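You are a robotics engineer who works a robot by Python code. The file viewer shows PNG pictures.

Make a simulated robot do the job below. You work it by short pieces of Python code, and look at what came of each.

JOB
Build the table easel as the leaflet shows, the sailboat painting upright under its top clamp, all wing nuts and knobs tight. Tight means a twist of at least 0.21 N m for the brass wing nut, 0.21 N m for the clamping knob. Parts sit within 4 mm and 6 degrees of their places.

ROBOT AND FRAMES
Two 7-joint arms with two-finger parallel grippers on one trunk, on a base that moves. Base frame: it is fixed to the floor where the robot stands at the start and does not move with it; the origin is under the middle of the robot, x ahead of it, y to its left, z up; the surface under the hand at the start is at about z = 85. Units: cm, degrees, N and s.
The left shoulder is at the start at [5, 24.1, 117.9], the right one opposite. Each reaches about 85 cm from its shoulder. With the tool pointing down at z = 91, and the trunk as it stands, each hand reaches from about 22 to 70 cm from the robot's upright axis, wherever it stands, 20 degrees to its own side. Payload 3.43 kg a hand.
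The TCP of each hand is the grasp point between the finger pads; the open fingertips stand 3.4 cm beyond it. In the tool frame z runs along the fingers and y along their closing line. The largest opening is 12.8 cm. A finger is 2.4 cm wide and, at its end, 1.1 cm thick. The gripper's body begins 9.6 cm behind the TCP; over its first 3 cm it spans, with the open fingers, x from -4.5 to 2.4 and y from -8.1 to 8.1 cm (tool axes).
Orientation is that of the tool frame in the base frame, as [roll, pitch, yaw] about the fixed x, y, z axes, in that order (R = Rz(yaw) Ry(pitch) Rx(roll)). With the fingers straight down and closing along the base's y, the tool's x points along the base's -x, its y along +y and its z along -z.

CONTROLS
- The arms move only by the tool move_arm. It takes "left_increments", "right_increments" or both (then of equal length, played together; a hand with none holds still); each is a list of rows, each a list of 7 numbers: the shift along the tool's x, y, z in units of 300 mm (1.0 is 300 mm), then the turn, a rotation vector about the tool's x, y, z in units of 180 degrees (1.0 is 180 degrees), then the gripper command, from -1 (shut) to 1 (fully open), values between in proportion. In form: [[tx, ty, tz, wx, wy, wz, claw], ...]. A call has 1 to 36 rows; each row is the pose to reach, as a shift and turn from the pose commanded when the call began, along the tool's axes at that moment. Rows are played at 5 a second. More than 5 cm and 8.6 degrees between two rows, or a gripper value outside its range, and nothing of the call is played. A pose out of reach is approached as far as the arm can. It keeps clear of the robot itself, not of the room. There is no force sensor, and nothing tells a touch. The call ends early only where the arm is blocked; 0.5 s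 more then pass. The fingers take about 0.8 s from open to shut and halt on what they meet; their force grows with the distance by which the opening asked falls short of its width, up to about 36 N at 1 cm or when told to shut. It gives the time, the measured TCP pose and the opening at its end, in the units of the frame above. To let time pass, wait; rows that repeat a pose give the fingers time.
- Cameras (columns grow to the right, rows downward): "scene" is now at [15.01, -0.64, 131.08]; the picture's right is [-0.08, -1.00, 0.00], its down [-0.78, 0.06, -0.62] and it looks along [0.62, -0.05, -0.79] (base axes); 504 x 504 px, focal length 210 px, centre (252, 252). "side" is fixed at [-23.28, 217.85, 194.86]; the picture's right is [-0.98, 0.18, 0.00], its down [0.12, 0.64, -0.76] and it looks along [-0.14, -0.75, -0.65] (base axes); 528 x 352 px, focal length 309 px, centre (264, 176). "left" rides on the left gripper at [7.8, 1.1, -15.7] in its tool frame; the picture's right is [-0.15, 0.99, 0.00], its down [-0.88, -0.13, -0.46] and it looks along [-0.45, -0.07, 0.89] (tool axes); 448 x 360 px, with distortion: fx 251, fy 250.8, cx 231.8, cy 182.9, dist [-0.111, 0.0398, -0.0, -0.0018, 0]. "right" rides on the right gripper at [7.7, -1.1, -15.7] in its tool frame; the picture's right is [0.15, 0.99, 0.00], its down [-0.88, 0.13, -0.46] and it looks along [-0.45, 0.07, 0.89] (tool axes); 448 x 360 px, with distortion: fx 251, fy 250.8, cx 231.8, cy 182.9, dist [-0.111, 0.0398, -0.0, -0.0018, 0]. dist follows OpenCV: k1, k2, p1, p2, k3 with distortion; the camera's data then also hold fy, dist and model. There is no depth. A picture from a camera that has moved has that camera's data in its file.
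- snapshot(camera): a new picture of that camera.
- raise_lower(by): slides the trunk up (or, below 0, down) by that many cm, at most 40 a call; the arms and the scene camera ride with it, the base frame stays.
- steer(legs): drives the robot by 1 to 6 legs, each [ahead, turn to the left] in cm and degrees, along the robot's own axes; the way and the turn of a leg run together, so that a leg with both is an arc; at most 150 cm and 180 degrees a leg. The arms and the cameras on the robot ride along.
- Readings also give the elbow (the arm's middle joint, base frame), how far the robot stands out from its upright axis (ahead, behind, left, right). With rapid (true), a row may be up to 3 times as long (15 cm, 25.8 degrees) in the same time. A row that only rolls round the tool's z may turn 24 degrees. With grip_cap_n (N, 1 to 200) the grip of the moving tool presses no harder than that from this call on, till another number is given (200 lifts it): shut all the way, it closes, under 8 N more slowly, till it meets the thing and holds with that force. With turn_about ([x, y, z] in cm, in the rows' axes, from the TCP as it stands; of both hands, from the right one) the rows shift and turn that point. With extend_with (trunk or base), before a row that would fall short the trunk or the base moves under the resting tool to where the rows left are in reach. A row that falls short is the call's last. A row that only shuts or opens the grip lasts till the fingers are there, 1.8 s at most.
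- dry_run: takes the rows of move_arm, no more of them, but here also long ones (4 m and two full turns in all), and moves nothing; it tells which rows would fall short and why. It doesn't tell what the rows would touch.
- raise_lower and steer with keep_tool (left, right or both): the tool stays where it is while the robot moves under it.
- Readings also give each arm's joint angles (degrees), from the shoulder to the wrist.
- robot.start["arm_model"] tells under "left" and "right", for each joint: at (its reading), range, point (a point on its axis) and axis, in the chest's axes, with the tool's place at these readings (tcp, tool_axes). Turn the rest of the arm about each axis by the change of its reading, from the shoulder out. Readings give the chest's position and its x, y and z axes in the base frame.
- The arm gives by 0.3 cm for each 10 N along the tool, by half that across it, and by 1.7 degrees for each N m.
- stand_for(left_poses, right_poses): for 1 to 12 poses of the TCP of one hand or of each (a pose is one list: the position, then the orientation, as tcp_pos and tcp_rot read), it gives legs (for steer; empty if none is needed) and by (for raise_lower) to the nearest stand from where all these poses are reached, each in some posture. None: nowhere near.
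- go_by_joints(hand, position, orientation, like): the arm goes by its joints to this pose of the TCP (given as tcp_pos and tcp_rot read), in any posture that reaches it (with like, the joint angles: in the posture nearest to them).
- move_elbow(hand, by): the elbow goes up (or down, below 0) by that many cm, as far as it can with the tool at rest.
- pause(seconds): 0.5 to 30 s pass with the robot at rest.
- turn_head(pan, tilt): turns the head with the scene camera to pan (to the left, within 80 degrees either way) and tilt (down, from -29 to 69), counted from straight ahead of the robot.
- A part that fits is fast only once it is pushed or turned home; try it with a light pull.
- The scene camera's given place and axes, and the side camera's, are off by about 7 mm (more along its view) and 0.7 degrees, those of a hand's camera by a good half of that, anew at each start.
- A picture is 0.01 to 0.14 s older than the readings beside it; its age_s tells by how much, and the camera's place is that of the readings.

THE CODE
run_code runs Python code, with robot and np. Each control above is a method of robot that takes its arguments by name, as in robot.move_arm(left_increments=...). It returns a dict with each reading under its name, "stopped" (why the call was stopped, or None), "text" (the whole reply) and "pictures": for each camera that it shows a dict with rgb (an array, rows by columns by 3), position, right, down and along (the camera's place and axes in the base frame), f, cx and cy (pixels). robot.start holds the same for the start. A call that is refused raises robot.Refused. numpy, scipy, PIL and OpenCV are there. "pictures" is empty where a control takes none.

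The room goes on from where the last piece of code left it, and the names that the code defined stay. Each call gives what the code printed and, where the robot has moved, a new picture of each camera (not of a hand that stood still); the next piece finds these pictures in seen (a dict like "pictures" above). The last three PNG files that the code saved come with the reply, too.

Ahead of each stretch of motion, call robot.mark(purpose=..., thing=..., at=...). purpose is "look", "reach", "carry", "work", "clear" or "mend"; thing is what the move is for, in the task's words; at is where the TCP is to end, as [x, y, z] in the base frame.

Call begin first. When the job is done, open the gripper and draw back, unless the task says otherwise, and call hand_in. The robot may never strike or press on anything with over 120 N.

Request:
begin()

```text
The code runs in /workdir/runs/start0.
clock: 0.0
left_tcp_pos: [36.11, 9.15, 118.93]
left_tcp_rot: [179.9, -0.1, 179.9]
left_gripper_width: 12.8
left_joint angles: [118.0, 27.0, -77.1, 99.6, 120.6, -109.2, 80.8]
left_elbow: [29.81, 36.31, 131.68]
right_tcp_pos: [31.91, -19.23, 112.22]
right_tcp_rot: [179.9, 0.0, 179.9]
right_gripper_width: 12.78
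right_joint angles: [100.1, 47.6, -62.7, 122.7, -63.5, 114.3, -97.2]
right_elbow: [26.81, -45.93, 122.89]
trunk travel left (down, up): [-35.0, 5.1]
robot x, y, heading: [-0.0, -0.28, 0.1]
stands out: [40.6, 28.0, 42.7, 52.6]
chest position: [0.02, 0.07, 117.88]
chest axes: [[1.0, 0.0, 0.0], [0.0, 1.0, 0.0], [0.0, 0.0, 1.0]]
head pan, tilt: [-4.6, 51.8]
at 0 s; pictures: scene, right, left, side
```

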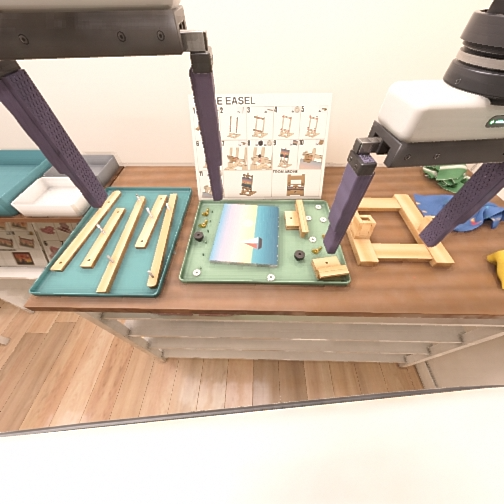

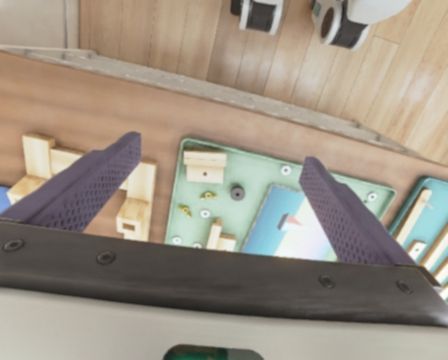

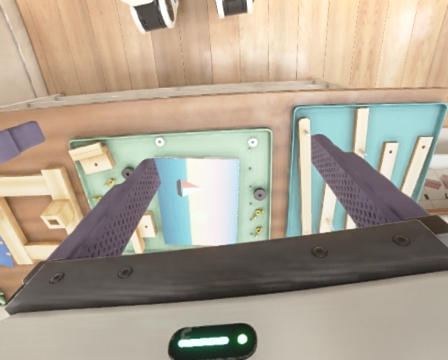

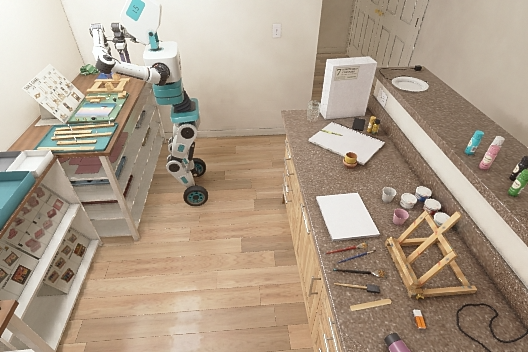

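```python
from PIL import Image
import cv2, os
print(os.getcwd(), os.listdir('.'))
print(robot.start.keys())
print(robot.start['text'])
print(robot.start['arm_model'])
P=robot.start['pictures']
for k,v in P.items():
    print(k,{a:(b if a!='rgb' else b.shape) for a,b in v.items()})
def crop(pic,box,s,name):
    rgb=pic['rgb'] if isinstance(pic,dict) else pic
    im=Image.fromarray(rgb).crop(box)
    im=im.resize((int(im.width*s),int(im.height*s)),Image.LANCZOS)
    im.save(name)
crop(P['scene'],(180,85,340,205),7,'a.png')
crop(P['scene'],(170,185,360,295),6,'b.png')
crop(P['scene'],(20,170,200,305),6,'c.png')
```

```text
/workdir/runs/start0 ['now.json', '.link', '.new', '.mark', '.shown', 'printed.txt', 'pics']
dict_keys(['stopped', 'text', 'clock', 'left_tcp_pos', 'left_tcp_rot', 'left_gripper_width', 'left_joint angles', 'left_elbow', 'right_tcp_pos', 'right_tcp_rot', 'right_gripper_width', 'right_joint angles', 'right_elbow', 'trunk travel left (down, up)', 'robot x, y, heading', 'stands out', 'chest position', 'chest axes', 'head pan, tilt', 'pictures', 'arm_model'])
clock: 0.0
left_tcp_pos: [36.11, 9.15, 118.93]
left_tcp_rot: [179.9, -0.1, 179.9]
left_gripper_width: 12.8
left_joint angles: [118.0, 27.0, -77.1, 99.6, 120.6, -109.2, 80.8]
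left_elbow: [29.81, 36.31, 131.68]
right_tcp_pos: [31.91, -19.23, 112.22]
right_tcp_rot: [179.9, 0.0, 179.9]
right_gripper_width: 12.78
right_joint angles: [100.1, 47.6, -62.7, 122.7, -63.5, 114.3, -97.2]
right_elbow: [26.81, -45.93, 122.89]
trunk travel left (down, up): [-35.0, 5.1]
robot x, y, heading: [-0.0, -0.28, 0.1]
stands out: [40.6, 28.0, 42.7, 52.6]
chest position: [0.02, 0.07, 117.88]
chest axes: [[1.0, 0.0, 0.0], [0.0, 1.0, 0.0], [0.0, 0.0, 1.0]]
head pan, tilt: [-4.6, 51.8]
{'left': {'at': [117.98, 26.95, -77.09, 99.59, 120.55, -109.23, 80.8], 'range': [[-66.0, 170.0], [-23.0, 147.0], [-147.0, 147.0], [2.0, 144.0], [-164.0, 164.0], [-115.0, 115.0], [-172.0, 172.0]], 'point': [[5.0, 17.67, 0.0], [5.0, 24.11, 0.0], [12.32, 28.33, 3.89], [29.97, 36.43, 13.77], [33.06, 28.08, 17.89], [36.13, 9.06, 24.61], [36.12, 9.06, 19.11]], 'axis': [[0.0, -1.0, 0.0], [-0.4691, 0.0, 0.8831], [-0.7872, -0.4532, -0.4182], [0.5467, -0.1992, -0.8133], [-0.1502, 0.9322, -0.3292], [-0.9873, -0.1589, 0.0003], [0.0003, -0.0001, 1.0]], 'slides': [False, False, False, False, False, False, False], 'tcp': [36.12, 9.07, 1.01], 'tool_axes': [[-1.0, 0.001, 0.0003], [0.001, 1.0, 0.0001], [-0.0003, 0.0001, -1.0]]}, 'right': {'at': [100.11, 47.56, -62.72, 122.73, -63.49, 114.26, -97.25], 'range': [[-66.0, 170.0], [-23.0, 147.0], [-147.0, 147.0], [2.0, 144.0], [-164.0, 164.0], [-115.0, 115.0], [-172.0, 172.0]], 'point': [[5.0, -17.68, 0.0], [5.0, -24.12, 0.0], [11.18, -30.98, 1.1], [26.73, -45.79, 4.8], [29.57, -37.71, 9.57], [31.94, -19.28, 17.99], [31.94, -19.27, 12.49]], 'axis': [[0.0, -1.0, 0.0], [0.1755, 0.0, -0.9845], [0.6644, -0.7379, 0.1184], [-0.489, -0.3094, 0.8156], [0.1162, 0.9036, 0.4124], [-0.9919, 0.1272, 0.0008], [-0.0006, 0.0017, -1.0]], 'slides': [False, False, False, False, False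, False, False], 'tcp': [31.93, -19.24, -5.61], 'tool_axes': [[-1.0, 0.0011, 0.0006], [0.0011, 1.0, 0.0017], [-0.0006, 0.0017, -1.0]]}}
scene {'position': array([ 15.01,  -0.64, 131.08]), 'right': array([-0.0797, -0.9968,  0.    ]), 'down': array([-0.7835,  0.0626, -0.6183]), 'along': array([ 0.6163, -0.0493, -0.786 ]), 'f': 210.3, 'cx': 252.0, 'cy': 252.0, 'age_s': 0.048, 'rgb': (504, 504, 3)}
right {'position': array([ 24.07, -20.3 , 127.95]), 'right': array([-0.1442,  0.9896,  0.0017]), 'down': array([0.8817, 0.1277, 0.4541]), 'along': array([ 0.4492,  0.067 , -0.891 ]), 'f': 251.0, 'cx': 231.8, 'cy': 182.9, 'fy': 250.8, 'dist': array([-0.111 ,  0.0398, -0.    , -0.0018,  0.    ]), 'model': 'radial', 'age_s': 0.046, 'rgb': (360, 448, 3)}
left {'position': array([ 28.51,  10.27, 134.67]), 'right': array([ 0.1468,  0.9892, -0.001 ]), 'down': array([ 0.8811, -0.1302,  0.4548]), 'along': array([ 0.4497, -0.0676, -0.8906]), 'f': 251.0, 'cx': 231.8, 'cy': 182.9, 'fy': 250.8, 'dist': array([-0.111 ,  0.0398, -0.    , -0.0018,  0.    ]), 'model': 'radial', 'age_s': 0.042, 'rgb': (360, 448, 3)}
side {'position': array([-23.28, 217.85, 194.86]), 'right': array([-0.9832,  0.1827,  0.    ]), 'down': array([ 0.118 ,  0.635 , -0.7634]), 'along': array([-0.1395, -0.7506, -0.6459]), 'f': 309.1, 'cx': 264.0, 'cy': 176.0, 'age_s': 0.032, 'rgb': (352, 528, 3)}
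at 0 s; pictures: a.png, b.png, c.png
```

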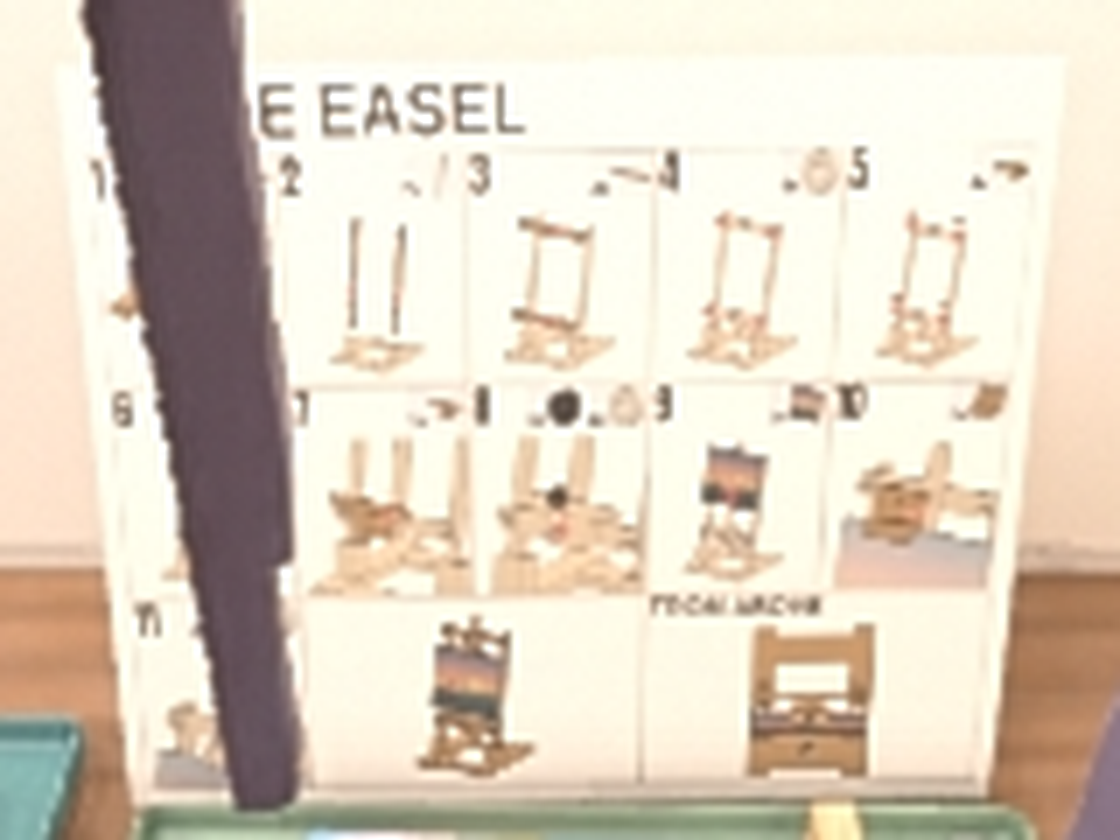

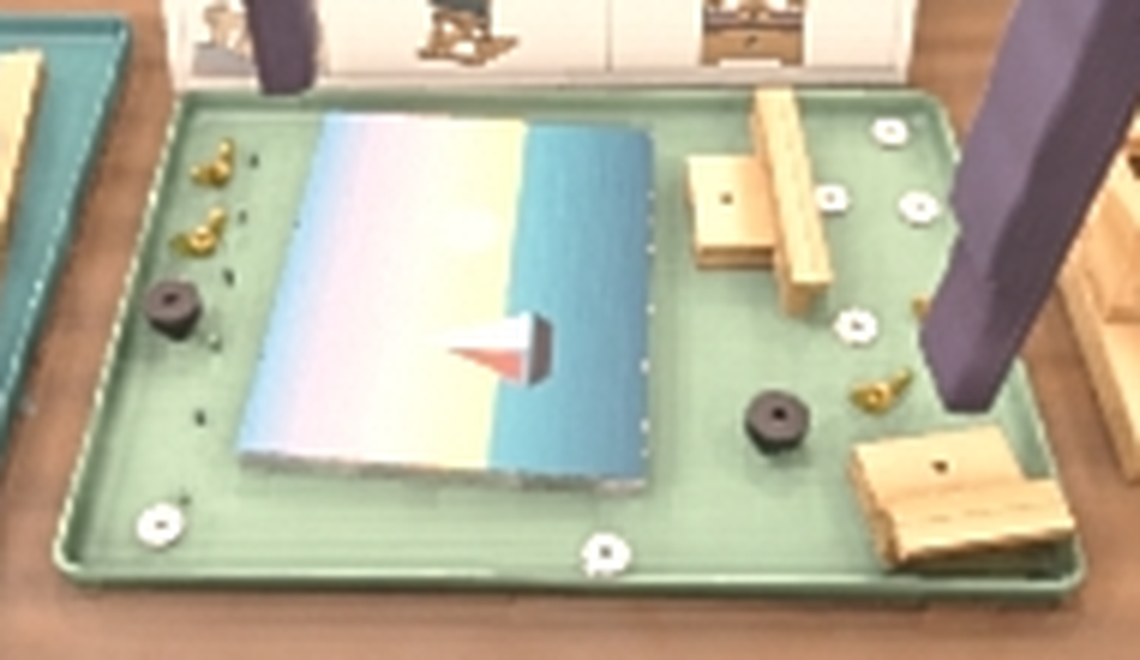

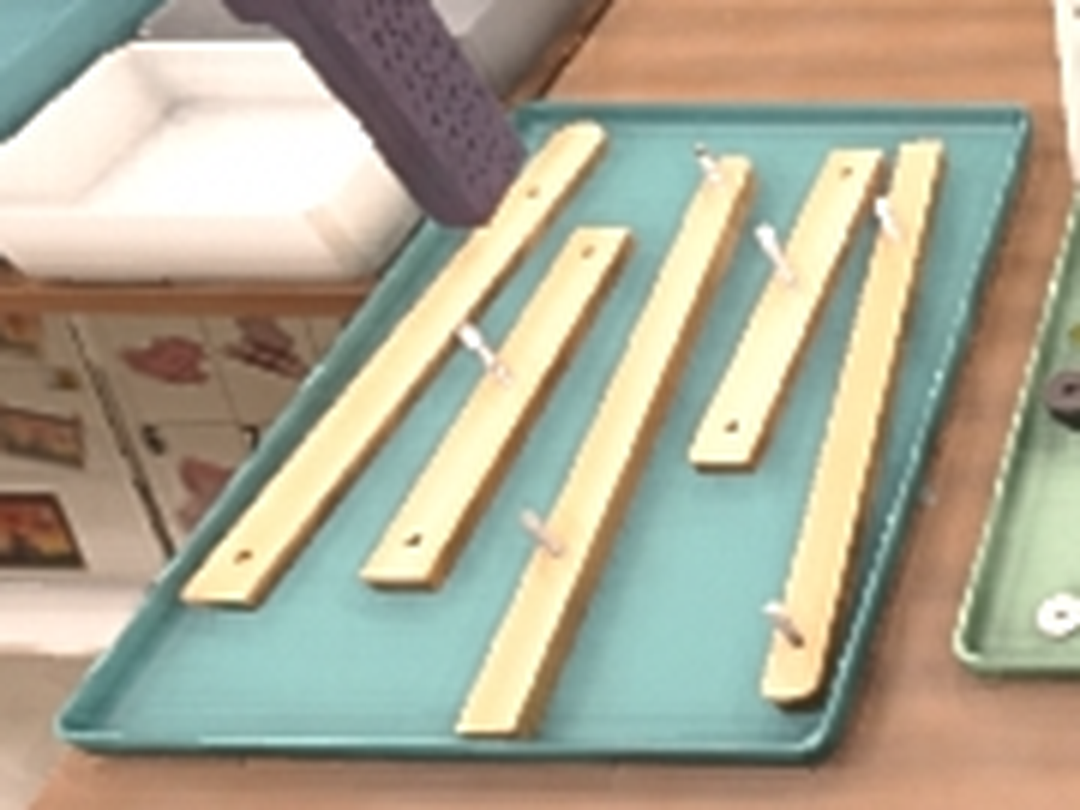

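```python
crop(P['scene'],(330,160,504,300),6,'a.png')
crop(P['right'],(0,100,448,300),3,'b.png')
crop(P['left'],(0,80,448,280),3,'c.png')
```

```text
at 0 s; pictures: a.png, b.png, c.png
```

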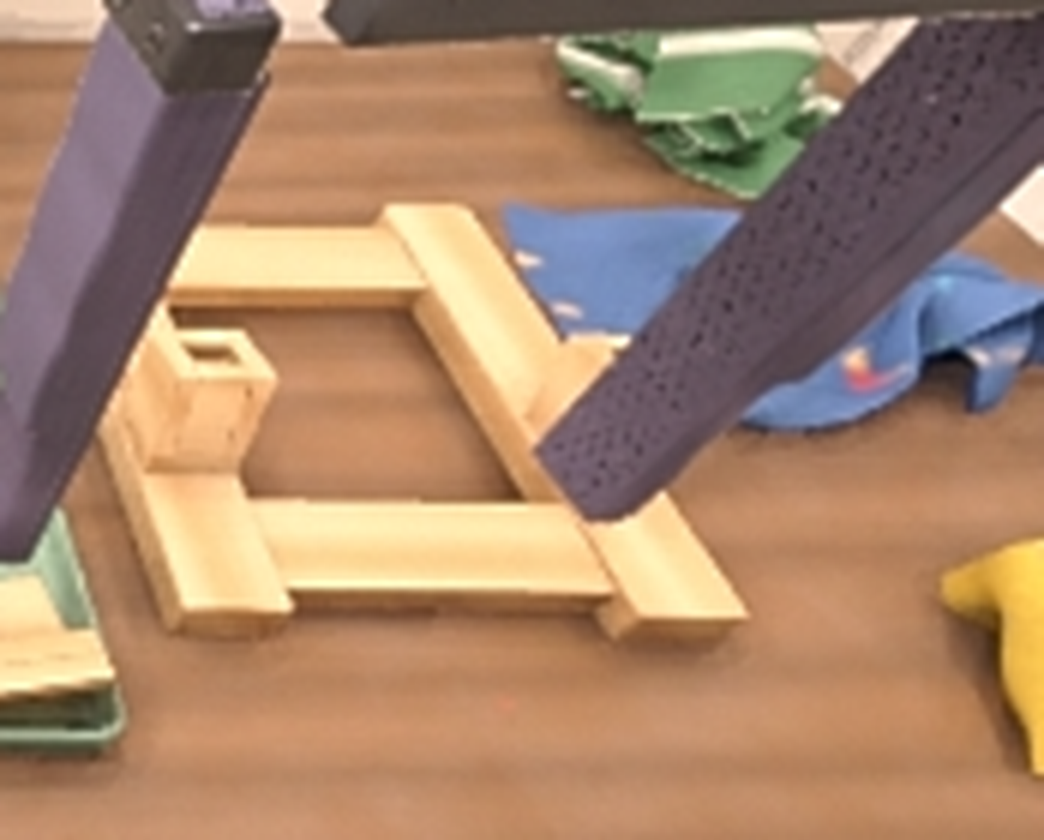

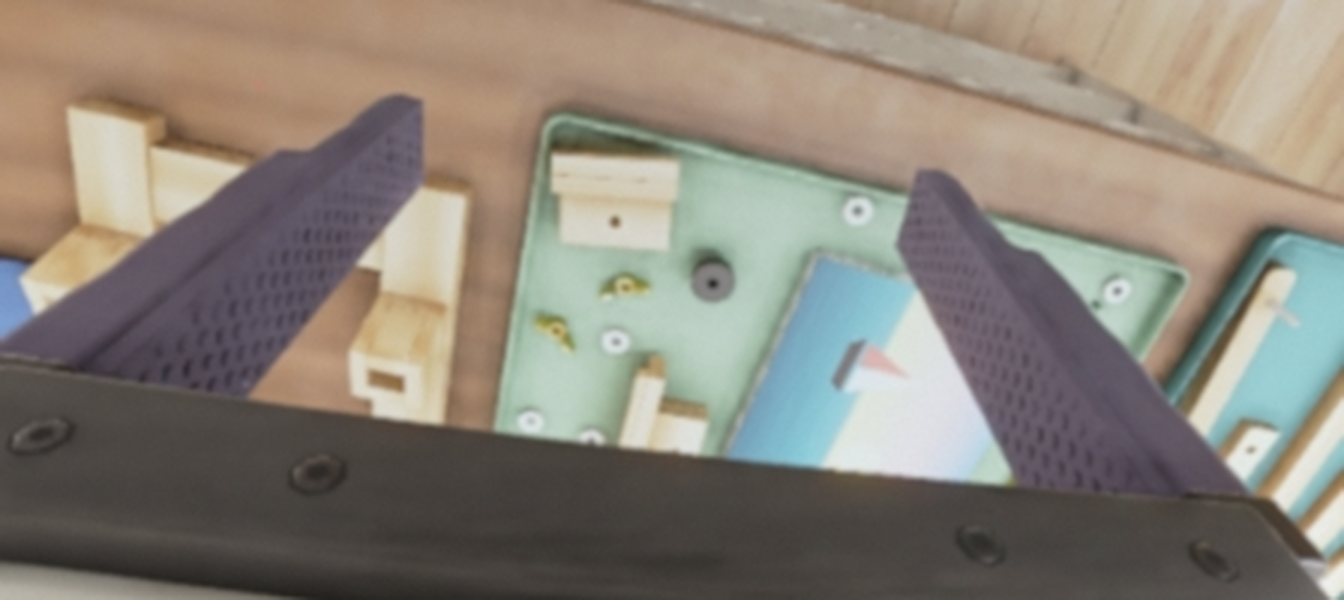

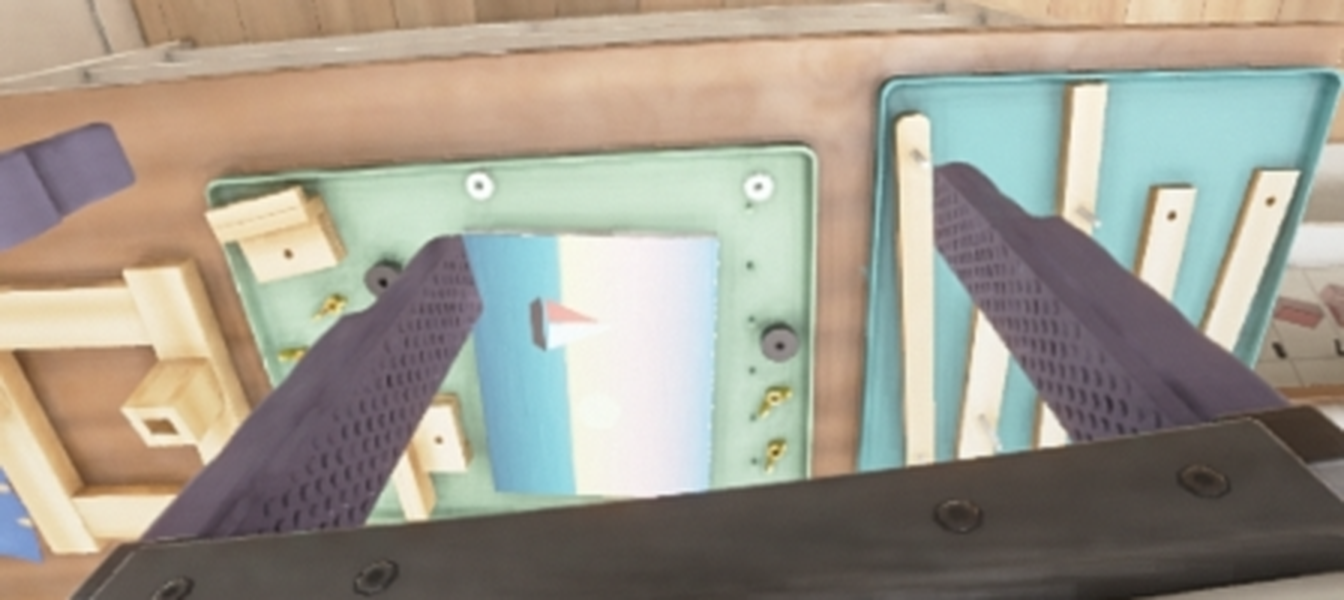

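```python
crop(P['side'],(0,0,240,250),4.5,'a.png')
crop(P['side'],(10,50,140,170),9,'b.png')
crop(P['scene'],(0,0,504,504),2.4,'c.png')
```

```text
at 0 s; pictures: a.png, b.png, c.png
```

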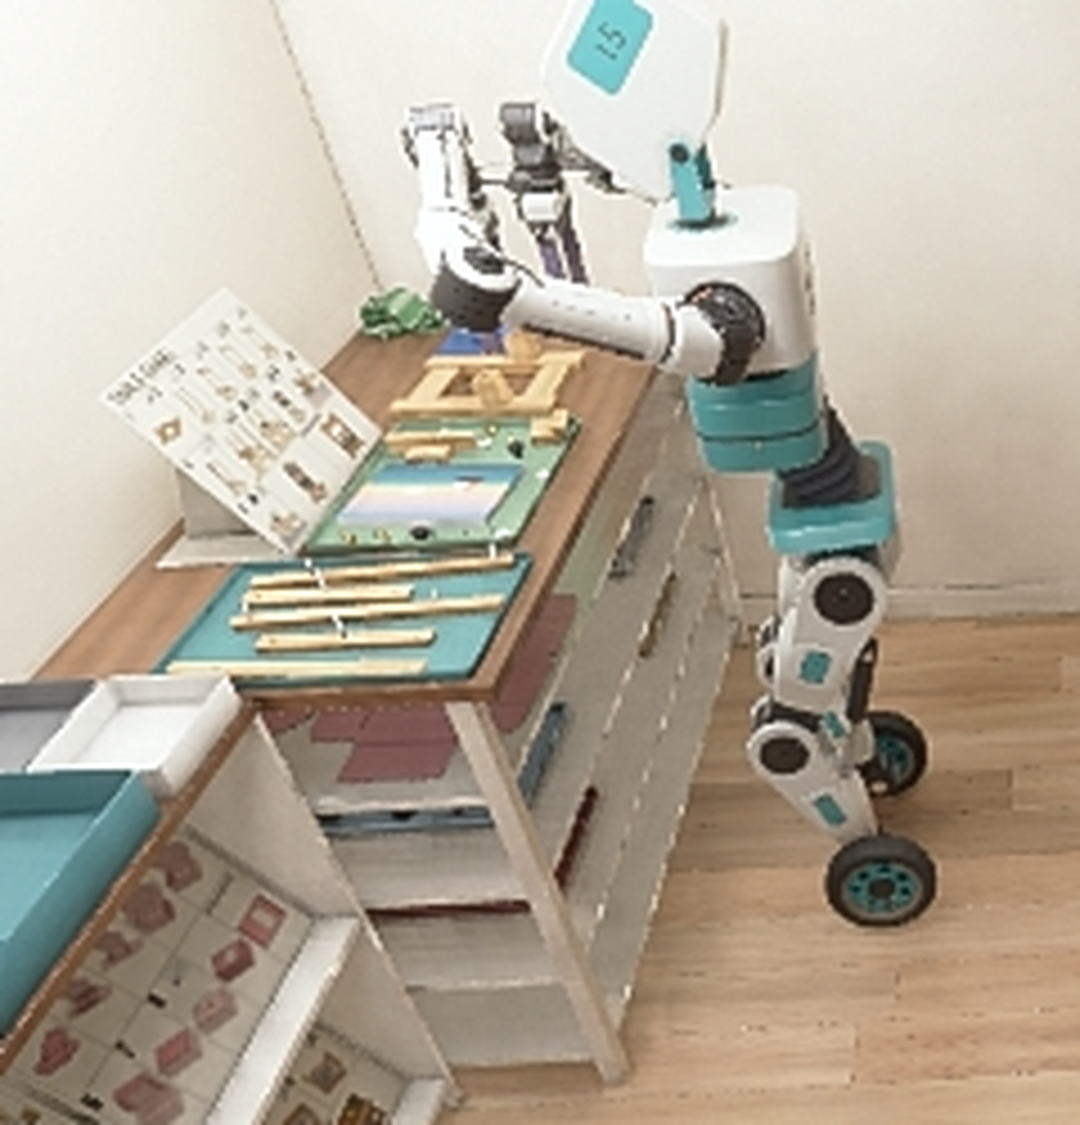

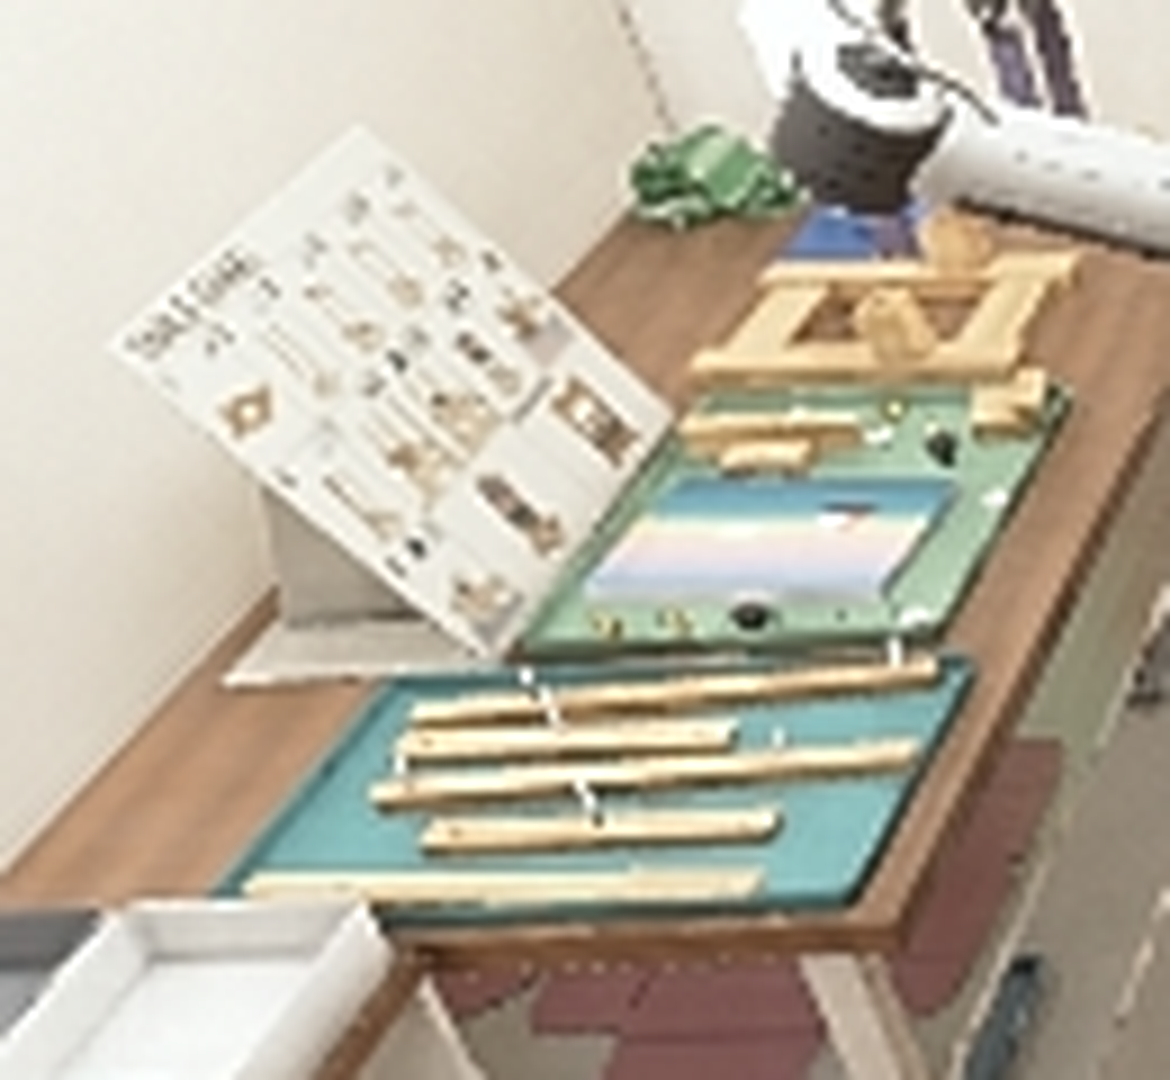

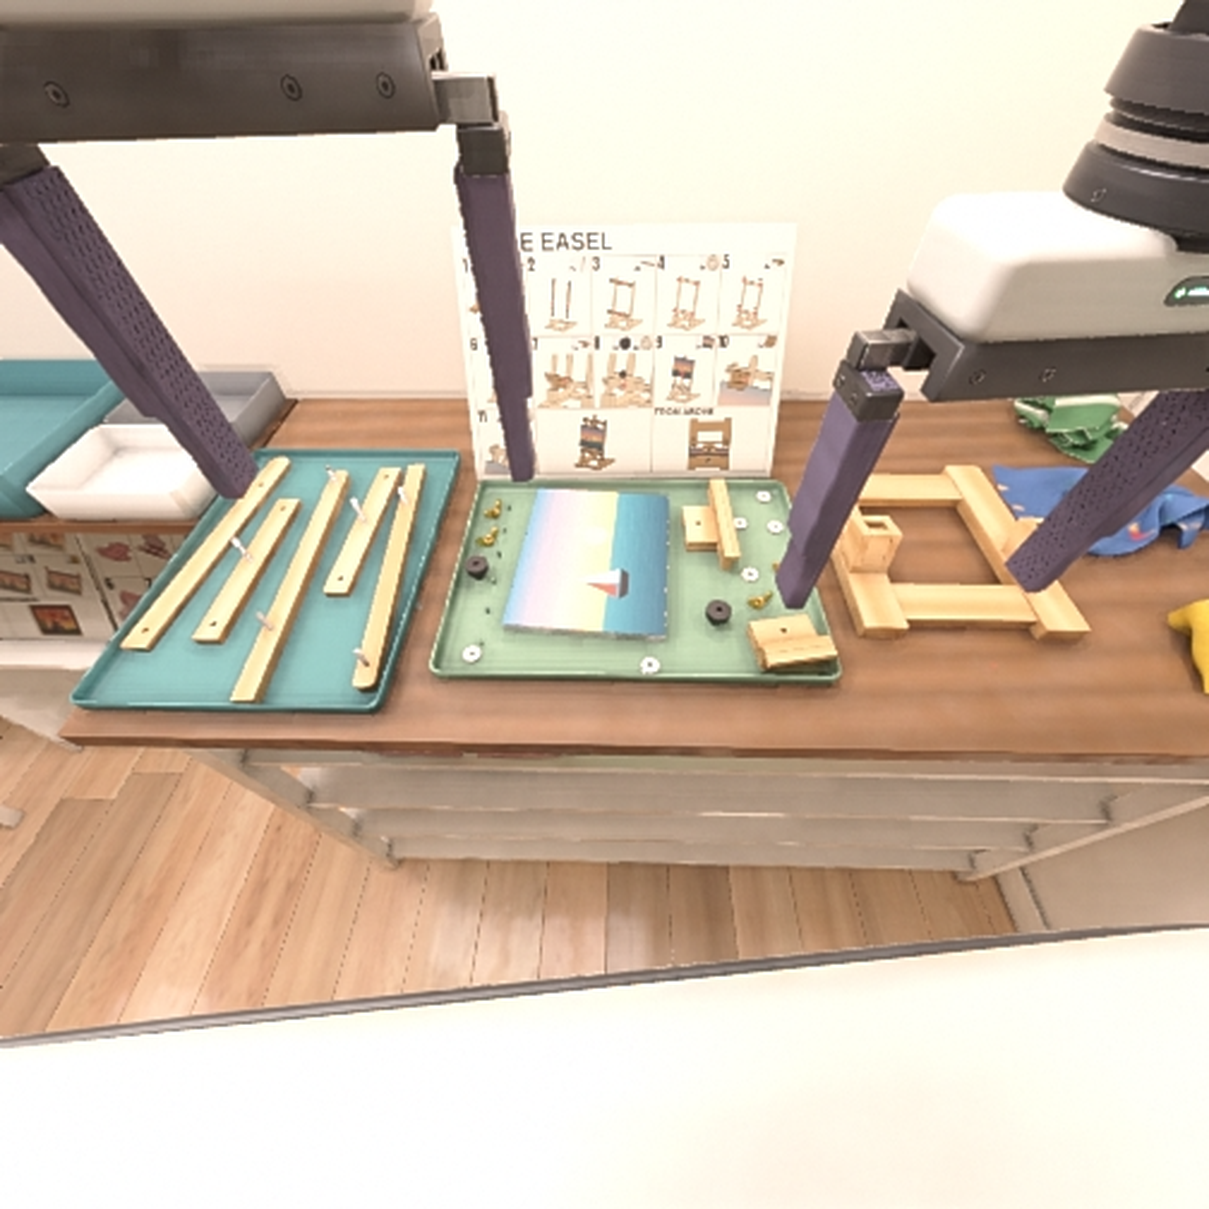

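```python
import time, json, pickle
src = r'''
import numpy as np, cv2, time, pickle
from PIL import Image, ImageDraw
from scipy.spatial.transform import Rotation as Rot
from scipy.optimize import least_squares
np.set_printoptions(precision=2, suppress=True, linewidth=150)
A=lambda *a: np.array(a[0] if len(a)==1 else a,float)
def unit(v): v=np.asarray(v,float); return v/np.linalg.norm(v)
def rpy2R(r): return Rot.from_euler('xyz',r,degrees=True).as_matrix()
def R2rpy(R): return Rot.from_matrix(R).as_euler('xyz',degrees=True)
def rv(v): return Rot.from_rotvec(np.radians(np.asarray(v,float))).as_matrix()
def R2rv(R): return np.degrees(Rot.from_matrix(R).as_rotvec())
def axesR(z,x):
    z=unit(z); x=np.asarray(x,float); x=unit(x-z*(x@z)); return np.column_stack([x,np.cross(z,x),z])
def orth(R):
    u,s,vt=np.linalg.svd(R); return u@vt
def camR(pic): return orth(np.column_stack([pic['right'],pic['down'],pic['along']]))
def Kd(pic):
    K=np.array([[pic['f'],0,pic['cx']],[0,pic.get('fy',pic['f']),pic['cy']],[0,0,1.]])
    return K,np.asarray(pic.get('dist',np.zeros(5)),float)
def proj(pic,X):
    X=np.asarray(X,float); one=X.ndim==1; X=np.atleast_2d(X)
    Xc=(X-pic['position'])@camR(pic)
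    K,d=Kd(pic); x=Xc[:,0]/Xc[:,2]; y=Xc[:,1]/Xc[:,2]; r2=x*x+y*y
    k=1+d[0]*r2+d[1]*r2*r2+d[4]*r2**3
    xd=x*k+2*d[2]*x*y+d[3]*(r2+2*x*x); yd=y*k+d[2]*(r2+2*y*y)+2*d[3]*x*y
    uv=np.column_stack([K[0,0]*xd+K[0,2],K[1,1]*yd+K[1,2]])
    return uv[0] if one else uv
def ray(pic,uv):
    K,d=Kd(pic)
    xd=(uv[0]-K[0,2])/K[0,0]; yd=(uv[1]-K[1,2])/K[1,1]; x,y=xd,yd
    for i in range(30):
        r2=x*x+y*y; k=1+d[0]*r2+d[1]*r2*r2+d[4]*r2**3
        x,y=(xd-2*d[2]*x*y-d[3]*(r2+2*x*x))/k,(yd-d[2]*(r2+2*y*y)-2*d[3]*x*y)/k
    return unit(camR(pic)@A(x,y,1))
def onplane(pic,uv,p0,n):
    r=ray(pic,uv); c=np.asarray(pic['position'],float); n=np.asarray(n,float)
    return c+r*((np.asarray(p0,float)-c)@n)/(r@n)
def onz(pic,uv,z): return onplane(pic,uv,(0,0,z),(0,0,1))
def tri(obs):
    M=np.zeros((3,3)); b=np.zeros(3)
    for pic,uv in obs:
        r=ray(pic,uv); Q=np.eye(3)-np.outer(r,r); M+=Q; b+=Q@pic['position']
    X=np.linalg.solve(M,b)
    return X,[float(np.round(np.linalg.norm(proj(p,X)-A(uv)),1)) for p,uv in obs]
def zoom(pic,box,s,name=None,pts=None,lines=None,grid=10,gain=None):
    # pixel coordinates: continuous, (0,0) is the top left corner of the top left pixel
    rgb=pic['rgb'] if isinstance(pic,dict) else pic
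    if gain is not None:
        rgb=(255*np.clip((rgb/255.-gain[0])/(gain[1]-gain[0]),0,1)**(gain[2] if len(gain)>2 else 1)).astype(np.uint8)
    box=[int(round(b)) for b in box]
    im=Image.fromarray(rgb).crop(box)
    im=im.resize((int(im.width*s),int(im.height*s)),Image.BICUBIC)
    d=ImageDraw.Draw(im)
    f=lambda p:((p[0]-box[0])*s,(p[1]-box[1])*s)
    if grid:
        for x in range((box[0]//grid+1)*grid,box[2],grid):
            X=f((x,0))[0]; d.line([(X,0),(X,7)],fill=(255,0,0)); d.text((X+2,7),str(x),fill=(255,0,0))
        for y in range((box[1]//grid+1)*grid,box[3],grid):
            Y=f((0,y))[1]; d.line([(0,Y),(7,Y)],fill=(255,0,0)); d.text((9,Y-5),str(y),fill=(255,0,0))
    if lines is not None:
        for L in lines: d.line([f(p) for p in L],fill=(0,0,255),width=1)
    if pts is not None:
        for p in pts:
            x,y=f(p); d.line([(x-6,y),(x+6,y)],fill=(255,0,0)); d.line([(x,y-6),(x,y+6)],fill=(255,0,0))
    if name: im.save(name)
    return im
def tile(ims,name,cols=None):
    cols=cols or len(ims); rows=(len(ims)+cols-1)//cols
    w=max(i.width for i in ims)+4; h=max(i.height for i in ims)+4
    out=Image.new('RGB',(w*cols,h*rows),(0,0,0))
    for k,i in enumerate(ims): out.paste(i,((k%cols)*w,(k//cols)*h))
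    out.save(name)
'''
open('lib1.py','w').write(src); exec(src)
S=P['scene']; SD=P['side']; L0=P['left']; R0=P['right']
print('leaflet')
for a,b in [((188,94),(10+105/9,50+345/9)),((332,93),(10+357/9,50+127/9)),((198,199),(10+490/9,50+662/9)),((321,198),(10+675/9,50+412/9))]:
    print(tri([(S,a),(SD,b)]))
b=lambda x,y:(170+x/6,185+y/6)
l=lambda x,y:(x/3,80+y/3)
r=lambda x,y:(x/3,100+y/3)
print('w1',tri([(S,b(160,525)),(L0,l(759,186)),(R0,r(1117,291))]))
print('w2',tri([(S,b(605,553)),(L0,l(480,186)),(R0,r(857,210))]))
print('k1',tri([(S,b(171,298)),(L0,l(780,345))]))
print('k2',tri([(S,b(779,413)),(L0,l(383,282)),(R0,r(713,283))]))
print('clamp hole',tri([(S,b(940,466)),(L0,l(288,254)),(R0,r(615,221))]))
c=lambda x,y:(330+x/6,160+y/6)
print('socket',tri([(S,c(208,352)),(L0,l(161,428)),(R0,r(386,380))]))
for nm,uv in dict(tableL=(26,307),tableR=(500,313),tbackL=(122,166),bFL=c(175,612),bFR=c(745,617),bBR=c(465,205),trayFL=(30,293),trayFR=(157,296),trayBR=(191,188)).items():
    print(nm,onz(S,uv,85 if nm[0]=='t' else 87))
```

```text
leaflet
(array([ 91.2 ,  12.01, 111.85]), [2.9, 1.3])
(array([ 88.75, -30.49, 111.55]), [1.8, 0.6])
(array([75.96, 13.12, 85.96]), [2.2, 1.3])
(array([ 73.  , -29.3 ,  85.93]), [2.0, 1.0])
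w1 (array([44.87, 11.7 , 85.4 ]), [2.6, 2.5, 1.2])
w2 (array([42.1 , -7.29, 84.85]), [2.5, 2.0, 2.3])
k1 (array([57.12, 11.88, 86.47]), [2.0, 2.6])
k2 (array([ 47.57, -15.67,  86.59]), [2.4, 2.1, 1.8])
clamp hole (array([ 44.52, -22.24,  86.03]), [2.5, 2.0, 2.4])
socket (array([ 55.36, -35.24,  90.39]), [2.4, 2.1, 1.9])
tableL [39.18 49.85 85.  ]
tableR [ 29.1  -58.24  85.  ]
tbackL [100.22  46.14  85.  ]
bFL [ 44.12 -30.61  87.  ]
bFR [ 41.92 -54.77  87.  ]
bBR [ 70.32 -58.15  87.  ]
trayFL [42.85 50.96 85.  ]
trayFR [39.6  20.21 85.  ]
trayBR [82.67 16.38 85.  ]
at 0 s; pictures: none, as the robot has not moved
```

```python
src2 = r'''
AM=robot.start['arm_model']
def fk(hand,q,full=False):
    m=AM[hand]; R=np.eye(3); t=np.zeros(3); pts=[]
    for i in range(7):
        a=unit(m['axis'][i]); p=A(m['point'][i]); pts.append(R@p+t)
        Ri=rv(a*(q[i]-m['at'][i])); t=t+R@(p-Ri@p); R=R@Ri
    Rt=orth(np.array(m['tool_axes']).T)
    if full: return R@A(m['tcp'])+t, R@Rt, pts
    return R@A(m['tcp'])+t, R@Rt
def chest(st=None,z=None):
    if st is None:
        return A(last['chest position']), orth(np.array(last['chest axes']).T)
    return A(st[0],st[1],st[3] if len(st)>3 else 117.9), rv([0,0,st[2]])
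def ik(hand,p,R,q0=None,st=None,w=0.002):
    c,Rc=chest(st); pl=Rc.T@(A(p)-c); Rl=Rc.T@R
    rg=np.array(AM[hand]['range']); q0=A(last[hand+'_joint angles'] if q0 is None else q0)
    def f(q):
        pp,RR=fk(hand,q); return np.r_[pp-pl,R2rv(RR.T@Rl)*0.3,w*(q-q0)]
    s=least_squares(f,np.clip(q0,rg[:,0]+2.1,rg[:,1]-2.1),bounds=(rg[:,0]+2,rg[:,1]-2))
    e=f(s.x); el=Rc@fk(hand,s.x,True)[2][3]+c
    return s.x,round(float(np.linalg.norm(e[:6])),2),el
def meas(hand,r=None):
    r=r or last; return A(r[hand+'_tcp_pos']),rpy2R(r[hand+'_tcp_rot'])
def g2c(wd): return float(np.clip(wd/12.8*2-1,-1,1))
def upd(r):
    global last
    last=r; return r
def sync(*hands):
    for h in hands or ('left','right'): cmd[h]=meas(h)
def brief(r=None,hands=('left','right')):
    r=r or last
    print('t',r['clock'],'stopped',r['stopped'],'base',r['robot x, y, heading'],'chest z',r['chest position'][2])
    for h in hands:
        p,R=meas(h,r); cp,cR=cmd[h]
        print(' ',h,p,r[h+'_tcp_rot'],'w',r[h+'_gripper_width'],'q',r[h+'_joint angles'],'err(tool)',cR.T@(p-cp),R2rv(cR.T@R))
def slerp(R0,R1,s): return R0@rv(R2rv(R0.T@R1)*s)
def dense(start,wps,blend=3.0):
    # wps: list of (p,R,grip width or None); corners are rounded
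    P=[A(start[0])]; Rs=[start[1]]; G=[start[2]]
    for w in wps:
        P.append(A(w[0]) if w[0] is not None else P[-1]); Rs.append(w[1] if w[1] is not None else Rs[-1]); G.append(w[2] if len(w)>2 and w[2] is not None else G[-1])
    L=[max(np.linalg.norm(P[i+1]-P[i]),np.linalg.norm(R2rv(Rs[i].T@Rs[i+1]))*0.55,1e-3) for i in range(len(P)-1)]
    cum=np.r_[0,np.cumsum(L)]
    def lin(s):
        i=int(np.clip(np.searchsorted(cum,s,side='right')-1,0,len(L)-1)); u=(s-cum[i])/L[i]
        return P[i]+(P[i+1]-P[i])*u, slerp(Rs[i],Rs[i+1],u), G[i]+(G[i+1]-G[i])*u
    def at(s):
        for i in range(1,len(P)-1):
            b=min(blend,L[i-1]/2,L[i]/2)
            if b>1e-3 and abs(s-cum[i])<b:
                u=(s-cum[i]+b)/(2*b); a0=lin(cum[i]-b); a1=lin(cum[i]+b)
                p=(1-u)**2*a0[0]+2*u*(1-u)*P[i]+u*u*a1[0]
                R=slerp(slerp(a0[1],Rs[i],u),slerp(Rs[i],a1[1],u),u)
                return p,R,lin(s)[2]
        return lin(s)
    return at,cum[-1]
def profile(T,v,n=None):
    # arc lengths of the rows, with a soft start and end
    if n is None:
        n=1
        while True:
            w=np.minimum(1,np.minimum(np.arange(1,n+1),np.arange(n,0,-1))/2.5)
            if w.sum()*v>=T: break
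            n+=1
    w=np.minimum(1,np.minimum(np.arange(1,n+1),np.arange(n,0,-1))/2.5)
    return np.cumsum(w)/w.sum()*T
def plan(hand,wps,v=4.0,blend=3.0,n=None,start=None):
    st=start or (cmd[hand][0],cmd[hand][1],grip[hand])
    at,T=dense(st,wps,blend)
    return [at(s) for s in profile(T,v,n)]
def torows(hand,poses,start=None):
    p0,R0=start or cmd[hand]; rows=[]; prev=np.zeros(3)
    for p,R,g in poses:
        w=R2rv(R0.T@R); a=np.linalg.norm(w)
        if a>1e-6:
            c=[w,w*(1-360/a),w*(1+360/a)]; w=min(c,key=lambda x:np.linalg.norm(x-prev))
        prev=w
        rows.append([float(x) for x in np.r_[R0.T@(p-p0)/30,w/180,g2c(g)]])
    return rows
def dry(**kw):
    a={h+'_increments':torows(h,ps[:36] if len(ps)<=36 else [ps[int(i)] for i in np.linspace(0,len(ps)-1,36)]) for h,ps in kw.items()}
    r=robot.dry_run(**a); return r['text']
def play(left=None,right=None,show=True,**kw):
    D={h:list(ps) for h,ps in (('left',left),('right',right)) if ps is not None}
    n=max(len(p) for p in D.values())
    for h in D: D[h]+=[D[h][-1]]*(n-len(D[h]))
    nc=(n+35)//36; sz=(n+nc-1)//nc
    for i in range(0,n,sz):
        a={h+'_increments':torows(h,ps[i:i+sz]) for h,ps in D.items()}
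        r=upd(robot.move_arm(**a,**kw))
        for h,ps in D.items():
            e=ps[i:i+sz][-1]; cmd[h]=(A(e[0]),e[1]); grip[h]=e[2]
        if r['stopped']:
            print('STOPPED',r['stopped']); print(r['text']); brief(r); sync(*D.keys()); return r
    if show: brief(r,tuple(D))
    return r
def go(hand,wps,v=4.0,blend=3.0,**kw):
    return play(**{hand:plan(hand,wps,v,blend)},**kw)
def setgrip(hand,wd,**kw):
    return play(**{hand:[(cmd[hand][0],cmd[hand][1],wd)]},**kw)
SH=[]
def snap(*cams):
    out=[]
    for c in cams:
        r=upd(robot.snapshot(camera=c)); pic=dict(r['pictures'][c]); pic['cam']=c; pic['id']=len(SH)
        pic['read']={k:v for k,v in r.items() if k not in('pictures','text')}
        pic['raw']={k:np.array(pic[k]) for k in('position','right','down','along')}
        if 'recal' in globals(): recal(pic)
        SH.append(pic); out.append(pic)
        pickle.dump(pic,open('sh_%03d.pkl'%pic['id'],'wb'))
    print('shots',[(p['cam'],p['id']) for p in out])
    return out[0] if len(out)==1 else out
def mark(purpose,thing,at): robot.mark(purpose=purpose,thing=thing,at=[round(float(x),1) for x in at])
CAMT={'left':(A(7.8,1.1,-15.7),orth(np.column_stack([[-0.15,0.99,0],[-0.88,-0.13,-0.46],[-0.45,-0.07,0.89]]))),
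      'right':(A(7.7,-1.1,-15.7),orth(np.column_stack([[0.15,0.99,0],[-0.88,0.13,-0.46],[-0.45,0.07,0.89]])))}
def vcam(hand,p,R):
    t,Rc=CAMT[hand]; M=R@Rc
    return dict(position=A(p)+R@t,right=M[:,0],down=M[:,1],along=M[:,2],f=251.,fy=250.8,cx=231.8,cy=182.9,dist=A(-0.111,0.0398,0,-0.0018,0))
'''
open('lib2.py','w').write(src2); exec(src2)
last=robot.start; cmd={}; grip={'left':12.8,'right':12.8}; sync()
s0,sd0,l0,r0=snap('scene','side','left','right')
for h,pic in (('left',l0),('right',r0)):
    p,R=meas(h,pic['read']); print(h,R.T@(pic['position']-p),(R.T@camR(pic)).round(4))
print(last['text'])
# reach tests
yawT=-5.3
def front(tilt=15,roll=0,yaw=yawT):
    z=rv([0,0,yaw])@A(np.cos(np.radians(tilt)),0,-np.sin(np.radians(tilt)))
    return axesR(z,[0,0,-1])@rv([0,0,roll])
def down(yaw=0): return rv([0,0,yaw])@rpy2R([180,0,180])
for st in [(0,0,0),(8,0,-30),(8,-15,-20),(8,-15,-5),(3,-20,-15)]:
    print('stand',st)
    for h,nm,p,R in [('left','mast',(62,47,88.5),down(0)),('left','xbar',(68,28,88.5),down(0)),('left','lowC',(50,-44,97),front()),('left','topC',(56,-44,119),front()),('left','lowR',(50,-54,97),front()),
                  ('right','lowC',(50,-44,97),front()),('right','topC',(56,-44,119),front()),('right','washer',(67,-25,88.5),down(0))]:
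        q,e,el=ik(h,p,R,st=st); print('  ',h,nm,e,q.round(0),el.round(0))
```

```text
shots [('scene', 0), ('side', 1), ('left', 2), ('right', 3)]
Traceback (most recent call last):
  File "code5", line 126, in <module>
    p,R=meas(h,pic['read']); print(h,R.T@(pic['position']-p),(R.T@camR(pic)).round(4))
        ~~~~^^^^^^^^^^^^^^^
KeyError: 'left_tcp_pos'
at 0 s; pictures: none, as the robot has not moved
```

```python
print(last.keys(), last['text'])
src2=src2.replace("r=upd(robot.snapshot(camera=c)); pic","r=robot.snapshot(camera=c); pic").replace("pic['read']={k:v for k,v in r.items() if","pic['read']={k:v for k,v in last.items() if")
open('lib2.py','w').write(src2); exec(src2)
last=robot.start
s0,sd0,l0,r0=snap('scene','side','left','right')
for h,pic in (('left',l0),('right',r0)):
    p,R=meas(h,pic['read']); print(h,R.T@(pic['position']-p),np.array2string(R.T@camR(pic),precision=4), pic['position'], P[h]['position'])
yawT=-5.3
def front(tilt=15,roll=0,yaw=None):
    z=rv([0,0,yawT if yaw is None else yaw])@A(np.cos(np.radians(tilt)),0,-np.sin(np.radians(tilt)))
    return axesR(z,[0,0,-1])@rv([0,0,roll])
def down(yaw=0): return rv([0,0,yaw])@rpy2R([180,0,180])
for st in [(0,0,0),(8,0,-30),(8,-15,-20),(8,-15,-5),(3,-20,-15)]:
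    print('stand',st)
    for h,nm,p,R in [('left','mast',(62,47,88.5),down(0)),('left','xbar',(68,28,88.5),down(0)),('left','lowC',(50,-44,97),front()),('left','topC',(56,-44,119),front()),('left','lowR',(50,-54,97),front()),
                  ('right','lowC',(50,-44,97),front()),('right','topC',(56,-44,119),front()),('right','washer',(67,-25,88.5),down(0))]:
        q,e,el=ik(h,p,R,st=st); print('  ',h,nm,e,q.round(0),el.round(0))
```

```text
dict_keys(['stopped', 'text', 'taken', 'pictures']) taken
shots [('scene', 0), ('side', 1), ('left', 2), ('right', 3)]
left [  7.63   1.13 -15.72] [[-0.145  -0.8805 -0.4514]
 [ 0.9894 -0.1279 -0.0684]
 [ 0.0025 -0.4565  0.8897]] [ 28.51  10.27 134.67] [ 28.51  10.27 134.67]
right [  7.84  -1.06 -15.73] [[ 0.1459 -0.8815 -0.449 ]
 [ 0.9893  0.13    0.0662]
 [ 0.     -0.4539  0.8911]] [ 24.07 -20.3  127.95] [ 24.07 -20.3  127.95]
stand (0, 0, 0)
   left mast 0.33 [ 85.  26. -98.   8.  99. -83. -18.] [ 34.  36. 115.]
   left xbar 1.33 [ 85.   7. -98.   8.  98. -80.   0.] [ 36.  26. 115.]
   left lowC 14.52 [ 60. -21. -90.  68. -14. -50.  89.] [ 29.  11. 104.]
   left topC 14.68 [ 99. -21. -90.  65.  23. -48.  88.] [ 33.  11. 122.]
   left lowR 22.03 [ 62. -21. -90.  65. -12. -37.  89.] [ 30.  11. 104.]
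   right lowC 2.79 [ 130.  110. -145.  123. -162.   25. -121.] [ -1. -54. 111.]
   right topC 0.0 [  88.   90.  -74.  120. -136.   45. -126.] [  7. -55. 118.]
   right washer 0.9 [  85.   10.  -92.   20.  -90.   82. -170.] [ 36. -28. 115.]
stand (8, 0, -30)
   left mast 0.0 [  95.  109. -103.   85.   89.  -81.    7.] [ 32.  48. 117.]
   left xbar 0.0 [  92.   87. -103.   93.   90.  -79.   35.] [ 43.  43. 118.]
   left lowC 5.01 [ 66. -21. -90.  62.  -8. -94.  98.] [ 40.  -6. 106.]
   left topC 3.66 [101. -21. -90.  57.  25. -93.  91.] [ 42.  -7. 123.]
   left lowR 10.68 [ 69. -21. -90.  57.  -4. -73.  98.] [ 41.  -6. 108.]
   right lowC 0.01 [  22.   46.  -34.  115. -162.   33. -147.] [ -2. -47.  98.]
   right topC 0.0 [  83.   51.  -68.  109. -136.   46. -133.] [  7. -54. 116.]
   right washer 3.67 [  85.  -21.  -96.   17.  -90.   75. -170.] [ 31. -26. 115.]
stand (8, -15, -20)
   left mast 0.0 [  87.   85. -103.   42.  102.  -79.  -24.] [ 36.  33. 117.]
   left xbar 0.0 [  90.   79. -101.   70.   94.  -79.   11.] [ 39.  31. 118.]
   left lowC 0.02 [  65.  -21.  -97.   76.   -5. -112.  100.] [ 40. -15. 106.]
   left topC 0.0 [ 124.  -20. -109.   78.   58.  -94.  111.] [ 39. -14. 134.]
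   left lowR 5.42 [ 60. -21. -90.  71. -15. -92.  93.] [ 39. -15. 104.]
   right lowC 2.94 [  -2.   22.  -14.  133. -162.   50. -170.] [  2. -50.  89.]
   right topC 0.0 [  90.   47.  -75.  129. -150.   73. -108.] [ 18. -67. 119.]
   right washer 2.32 [  83.  -21.  -90.   23.  -95.   79. -156.] [ 35. -37. 115.]
stand (8, -15, -5)
   left mast 0.02 [ 84.  53. -96.  18. 100. -83. -30.] [ 37.  30. 115.]
   left xbar 0.0 [ 87.  50. -98.  52.  95. -81.   6.] [ 38.  29. 117.]
   left lowC 3.94 [ 48. -21. -90.  83. -27. -91.  84.] [35. -6. 99.]
   left topC 3.51 [108. -21. -90.  80.  33. -90.  96.] [ 41.  -7. 127.]
   left lowR 9.81 [ 51. -21. -90.  78. -23. -72.  86.] [ 36.  -6. 100.]
   right lowC 2.9 [ -23.   20.    7.  142. -162.   43. -170.] [  1. -49.  90.]
   right topC 0.0 [  89.   69.  -70.  142. -147.   79. -106.] [ 21. -69. 118.]
   right washer 0.0 [  84.    2.  -90.   43.  -94.   86. -144.] [ 42. -41. 115.]
stand (3, -20, -15)
   left mast 2.88 [ 80.  61. -97.   8. 104. -76. -39.] [ 37.  23. 115.]
   left xbar 0.01 [ 85.  54. -97.  28.  98. -82. -11.] [ 39.  20. 116.]
   left lowC 0.0 [  91.  -21. -118.   84.   29. -102.  124.] [ 38. -18. 117.]
   left topC 0.0 [ 122.  -13. -108.   83.   51.  -90.  108.] [ 37. -13. 133.]
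   left lowR 3.34 [ 61. -21. -90.  69. -14. -91.  93.] [ 35. -17. 104.]
   right lowC 2.82 [ 117.    8. -145.  128. -162.   84.  -35.] [ 28. -55. 130.]
   right topC 0.0 [  95.   40.  -80.  123. -152.   77. -103.] [ 21. -69. 120.]
   right washer 4.66 [  83.  -21.  -90.   20.  -95.   73. -154.] [ 32. -39. 115.]
at 0 s; pictures: none, as the robot has not moved
```

```python
TL,TR,BL,BR=A(91.2,12.0,111.8),A(88.0,-30.3,111.8),A(76.3,13.1,85.9),A(73.0,-29.3,85.9)
def lf(u,v): return TL+(TR-TL)*u+(BL-TL)*v
nL=unit(np.cross(BL-TL,TR-TL)); print(nL)
def simview(p,R):
    vc=vcam('left',p,R); lines=[]
    for u in np.linspace(0.02,0.98,6): lines.append(proj(vc,[lf(u,v) for v in np.linspace(0.1,0.98,8)]))
    for v in np.linspace(0.1,0.98,4): lines.append(proj(vc,[lf(u,v) for u in np.linspace(0.02,0.98,8)]))
    tips=[p+R@A(sx*1.2,sy*7,3.4) for sx in(-1,1) for sy in(-1,1)]
    print('tip clear',[round(float((t-TL)@nL),1) for t in tips],'z',min(t[2] for t in tips).round(1),ik('left',p,R,q0=[90,0,-90,60,40,-40,-80]))
    return zoom(l0,(0,0,448,360),1.2,lines=lines,grid=0)
def fromcam(hand,c,R): return A(c)-R@CAMT[hand][0]
ims=[]; views=[]
for c,tilt,yaw in [((60,-5.5,114),14,-8),((58,-5,109),22,-8),((58,-3,108),30,-8),((60,1,107),24,-10)]:
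    R=front(tilt,180,yaw); p=fromcam('left',c,R); views.append((p,R)); print(p); ims.append(simview(p,R))
tile(ims,'a.png',2)
def track(hand,poses,st=None,q=None,every=3):
    q=A(last[hand+'_joint angles'] if q is None else q); worst=0
    for i,ps in enumerate(poses):
        q,e,el=ik(hand,ps[0],ps[1],q0=q,st=st,w=0.004); worst=max(worst,e)
        if every and (i%every==0 or i==len(poses)-1): print('  ',i,e,q.round(0),el.round(0))
    return q,worst
mid=(A(54,3,112),front(50,90,-8))
ps=plan('left',[mid,views[0]],v=4.4,blend=20); print(len(ps)); track('left',ps); print(dry(left=ps))
```

```text
[-0.86  0.07  0.5 ]
[ 73.37  -6.27 102.63]
tip clear [5.6, 6.4, 6.3, 7.1] z 100.6 (array([  88.55,   -0.8 , -107.46,   63.27,   12.31,  -53.31,  -80.05]), 0.0, array([ 35.96,  21.85, 116.5 ]))
[69.67 -5.53 95.89]
tip clear [5.6, 6.4, 5.9, 6.7] z 93.5 (array([  85.46,    1.59, -109.19,   70.  ,   16.23,  -56.46,  -80.32]), 0.0, array([ 35.91,  23.16, 114.77]))
[67.76 -3.26 93.4 ]
tip clear [6.3, 7.0, 6.3, 7.1] z 90.7 (array([  86.68,    5.73, -109.5 ,   75.4 ,   25.17,  -56.35,  -84.8 ]), 0.0, array([ 35.96,  25.41, 115.42]))
[71.19  0.14 93.49]
tip clear [3.3, 4.5, 3.5, 4.7] z 91.0 (array([  83.36,   10.68, -108.39,   72.78,   13.81,  -49.11,  -82.83]), 0.0, array([ 35.55,  28.07, 113.69]))
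27
   0 0.0 [ 118.   26.  -77.   99.  119. -110.   78.] [ 30.  36. 132.]
   3 0.0 [ 116.   21.  -79.   98.  108. -110.   57.] [ 31.  34. 131.]
   6 0.0 [ 115.   19.  -82.   99.   96. -106.   35.] [ 32.  32. 131.]
   9 0.0 [113.  19. -85. 101.  84. -98.  14.] [ 32.  33. 130.]
   12 0.0 [112.  19. -90. 102.  74. -89.  -6.] [ 33.  32. 129.]
   15 0.0 [110.  16. -97.  98.  64. -81. -24.] [ 34.  31. 128.]
   18 0.0 [ 109.    9. -106.   91.   53.  -73.  -38.] [ 34.  27. 128.]
   21 0.0 [ 107.    2. -116.   82.   41.  -65.  -50.] [ 35.  23. 126.]
   24 0.0 [ 103.   -5. -126.   70.   29.  -54.  -60.] [ 35.  20. 124.]
   26 0.0 [ 101.   -7. -130.   63.   24.  -49.  -63.] [ 35.  19. 122.]
every row is in reach
at 0 s; pictures: scene, side, a.png
```

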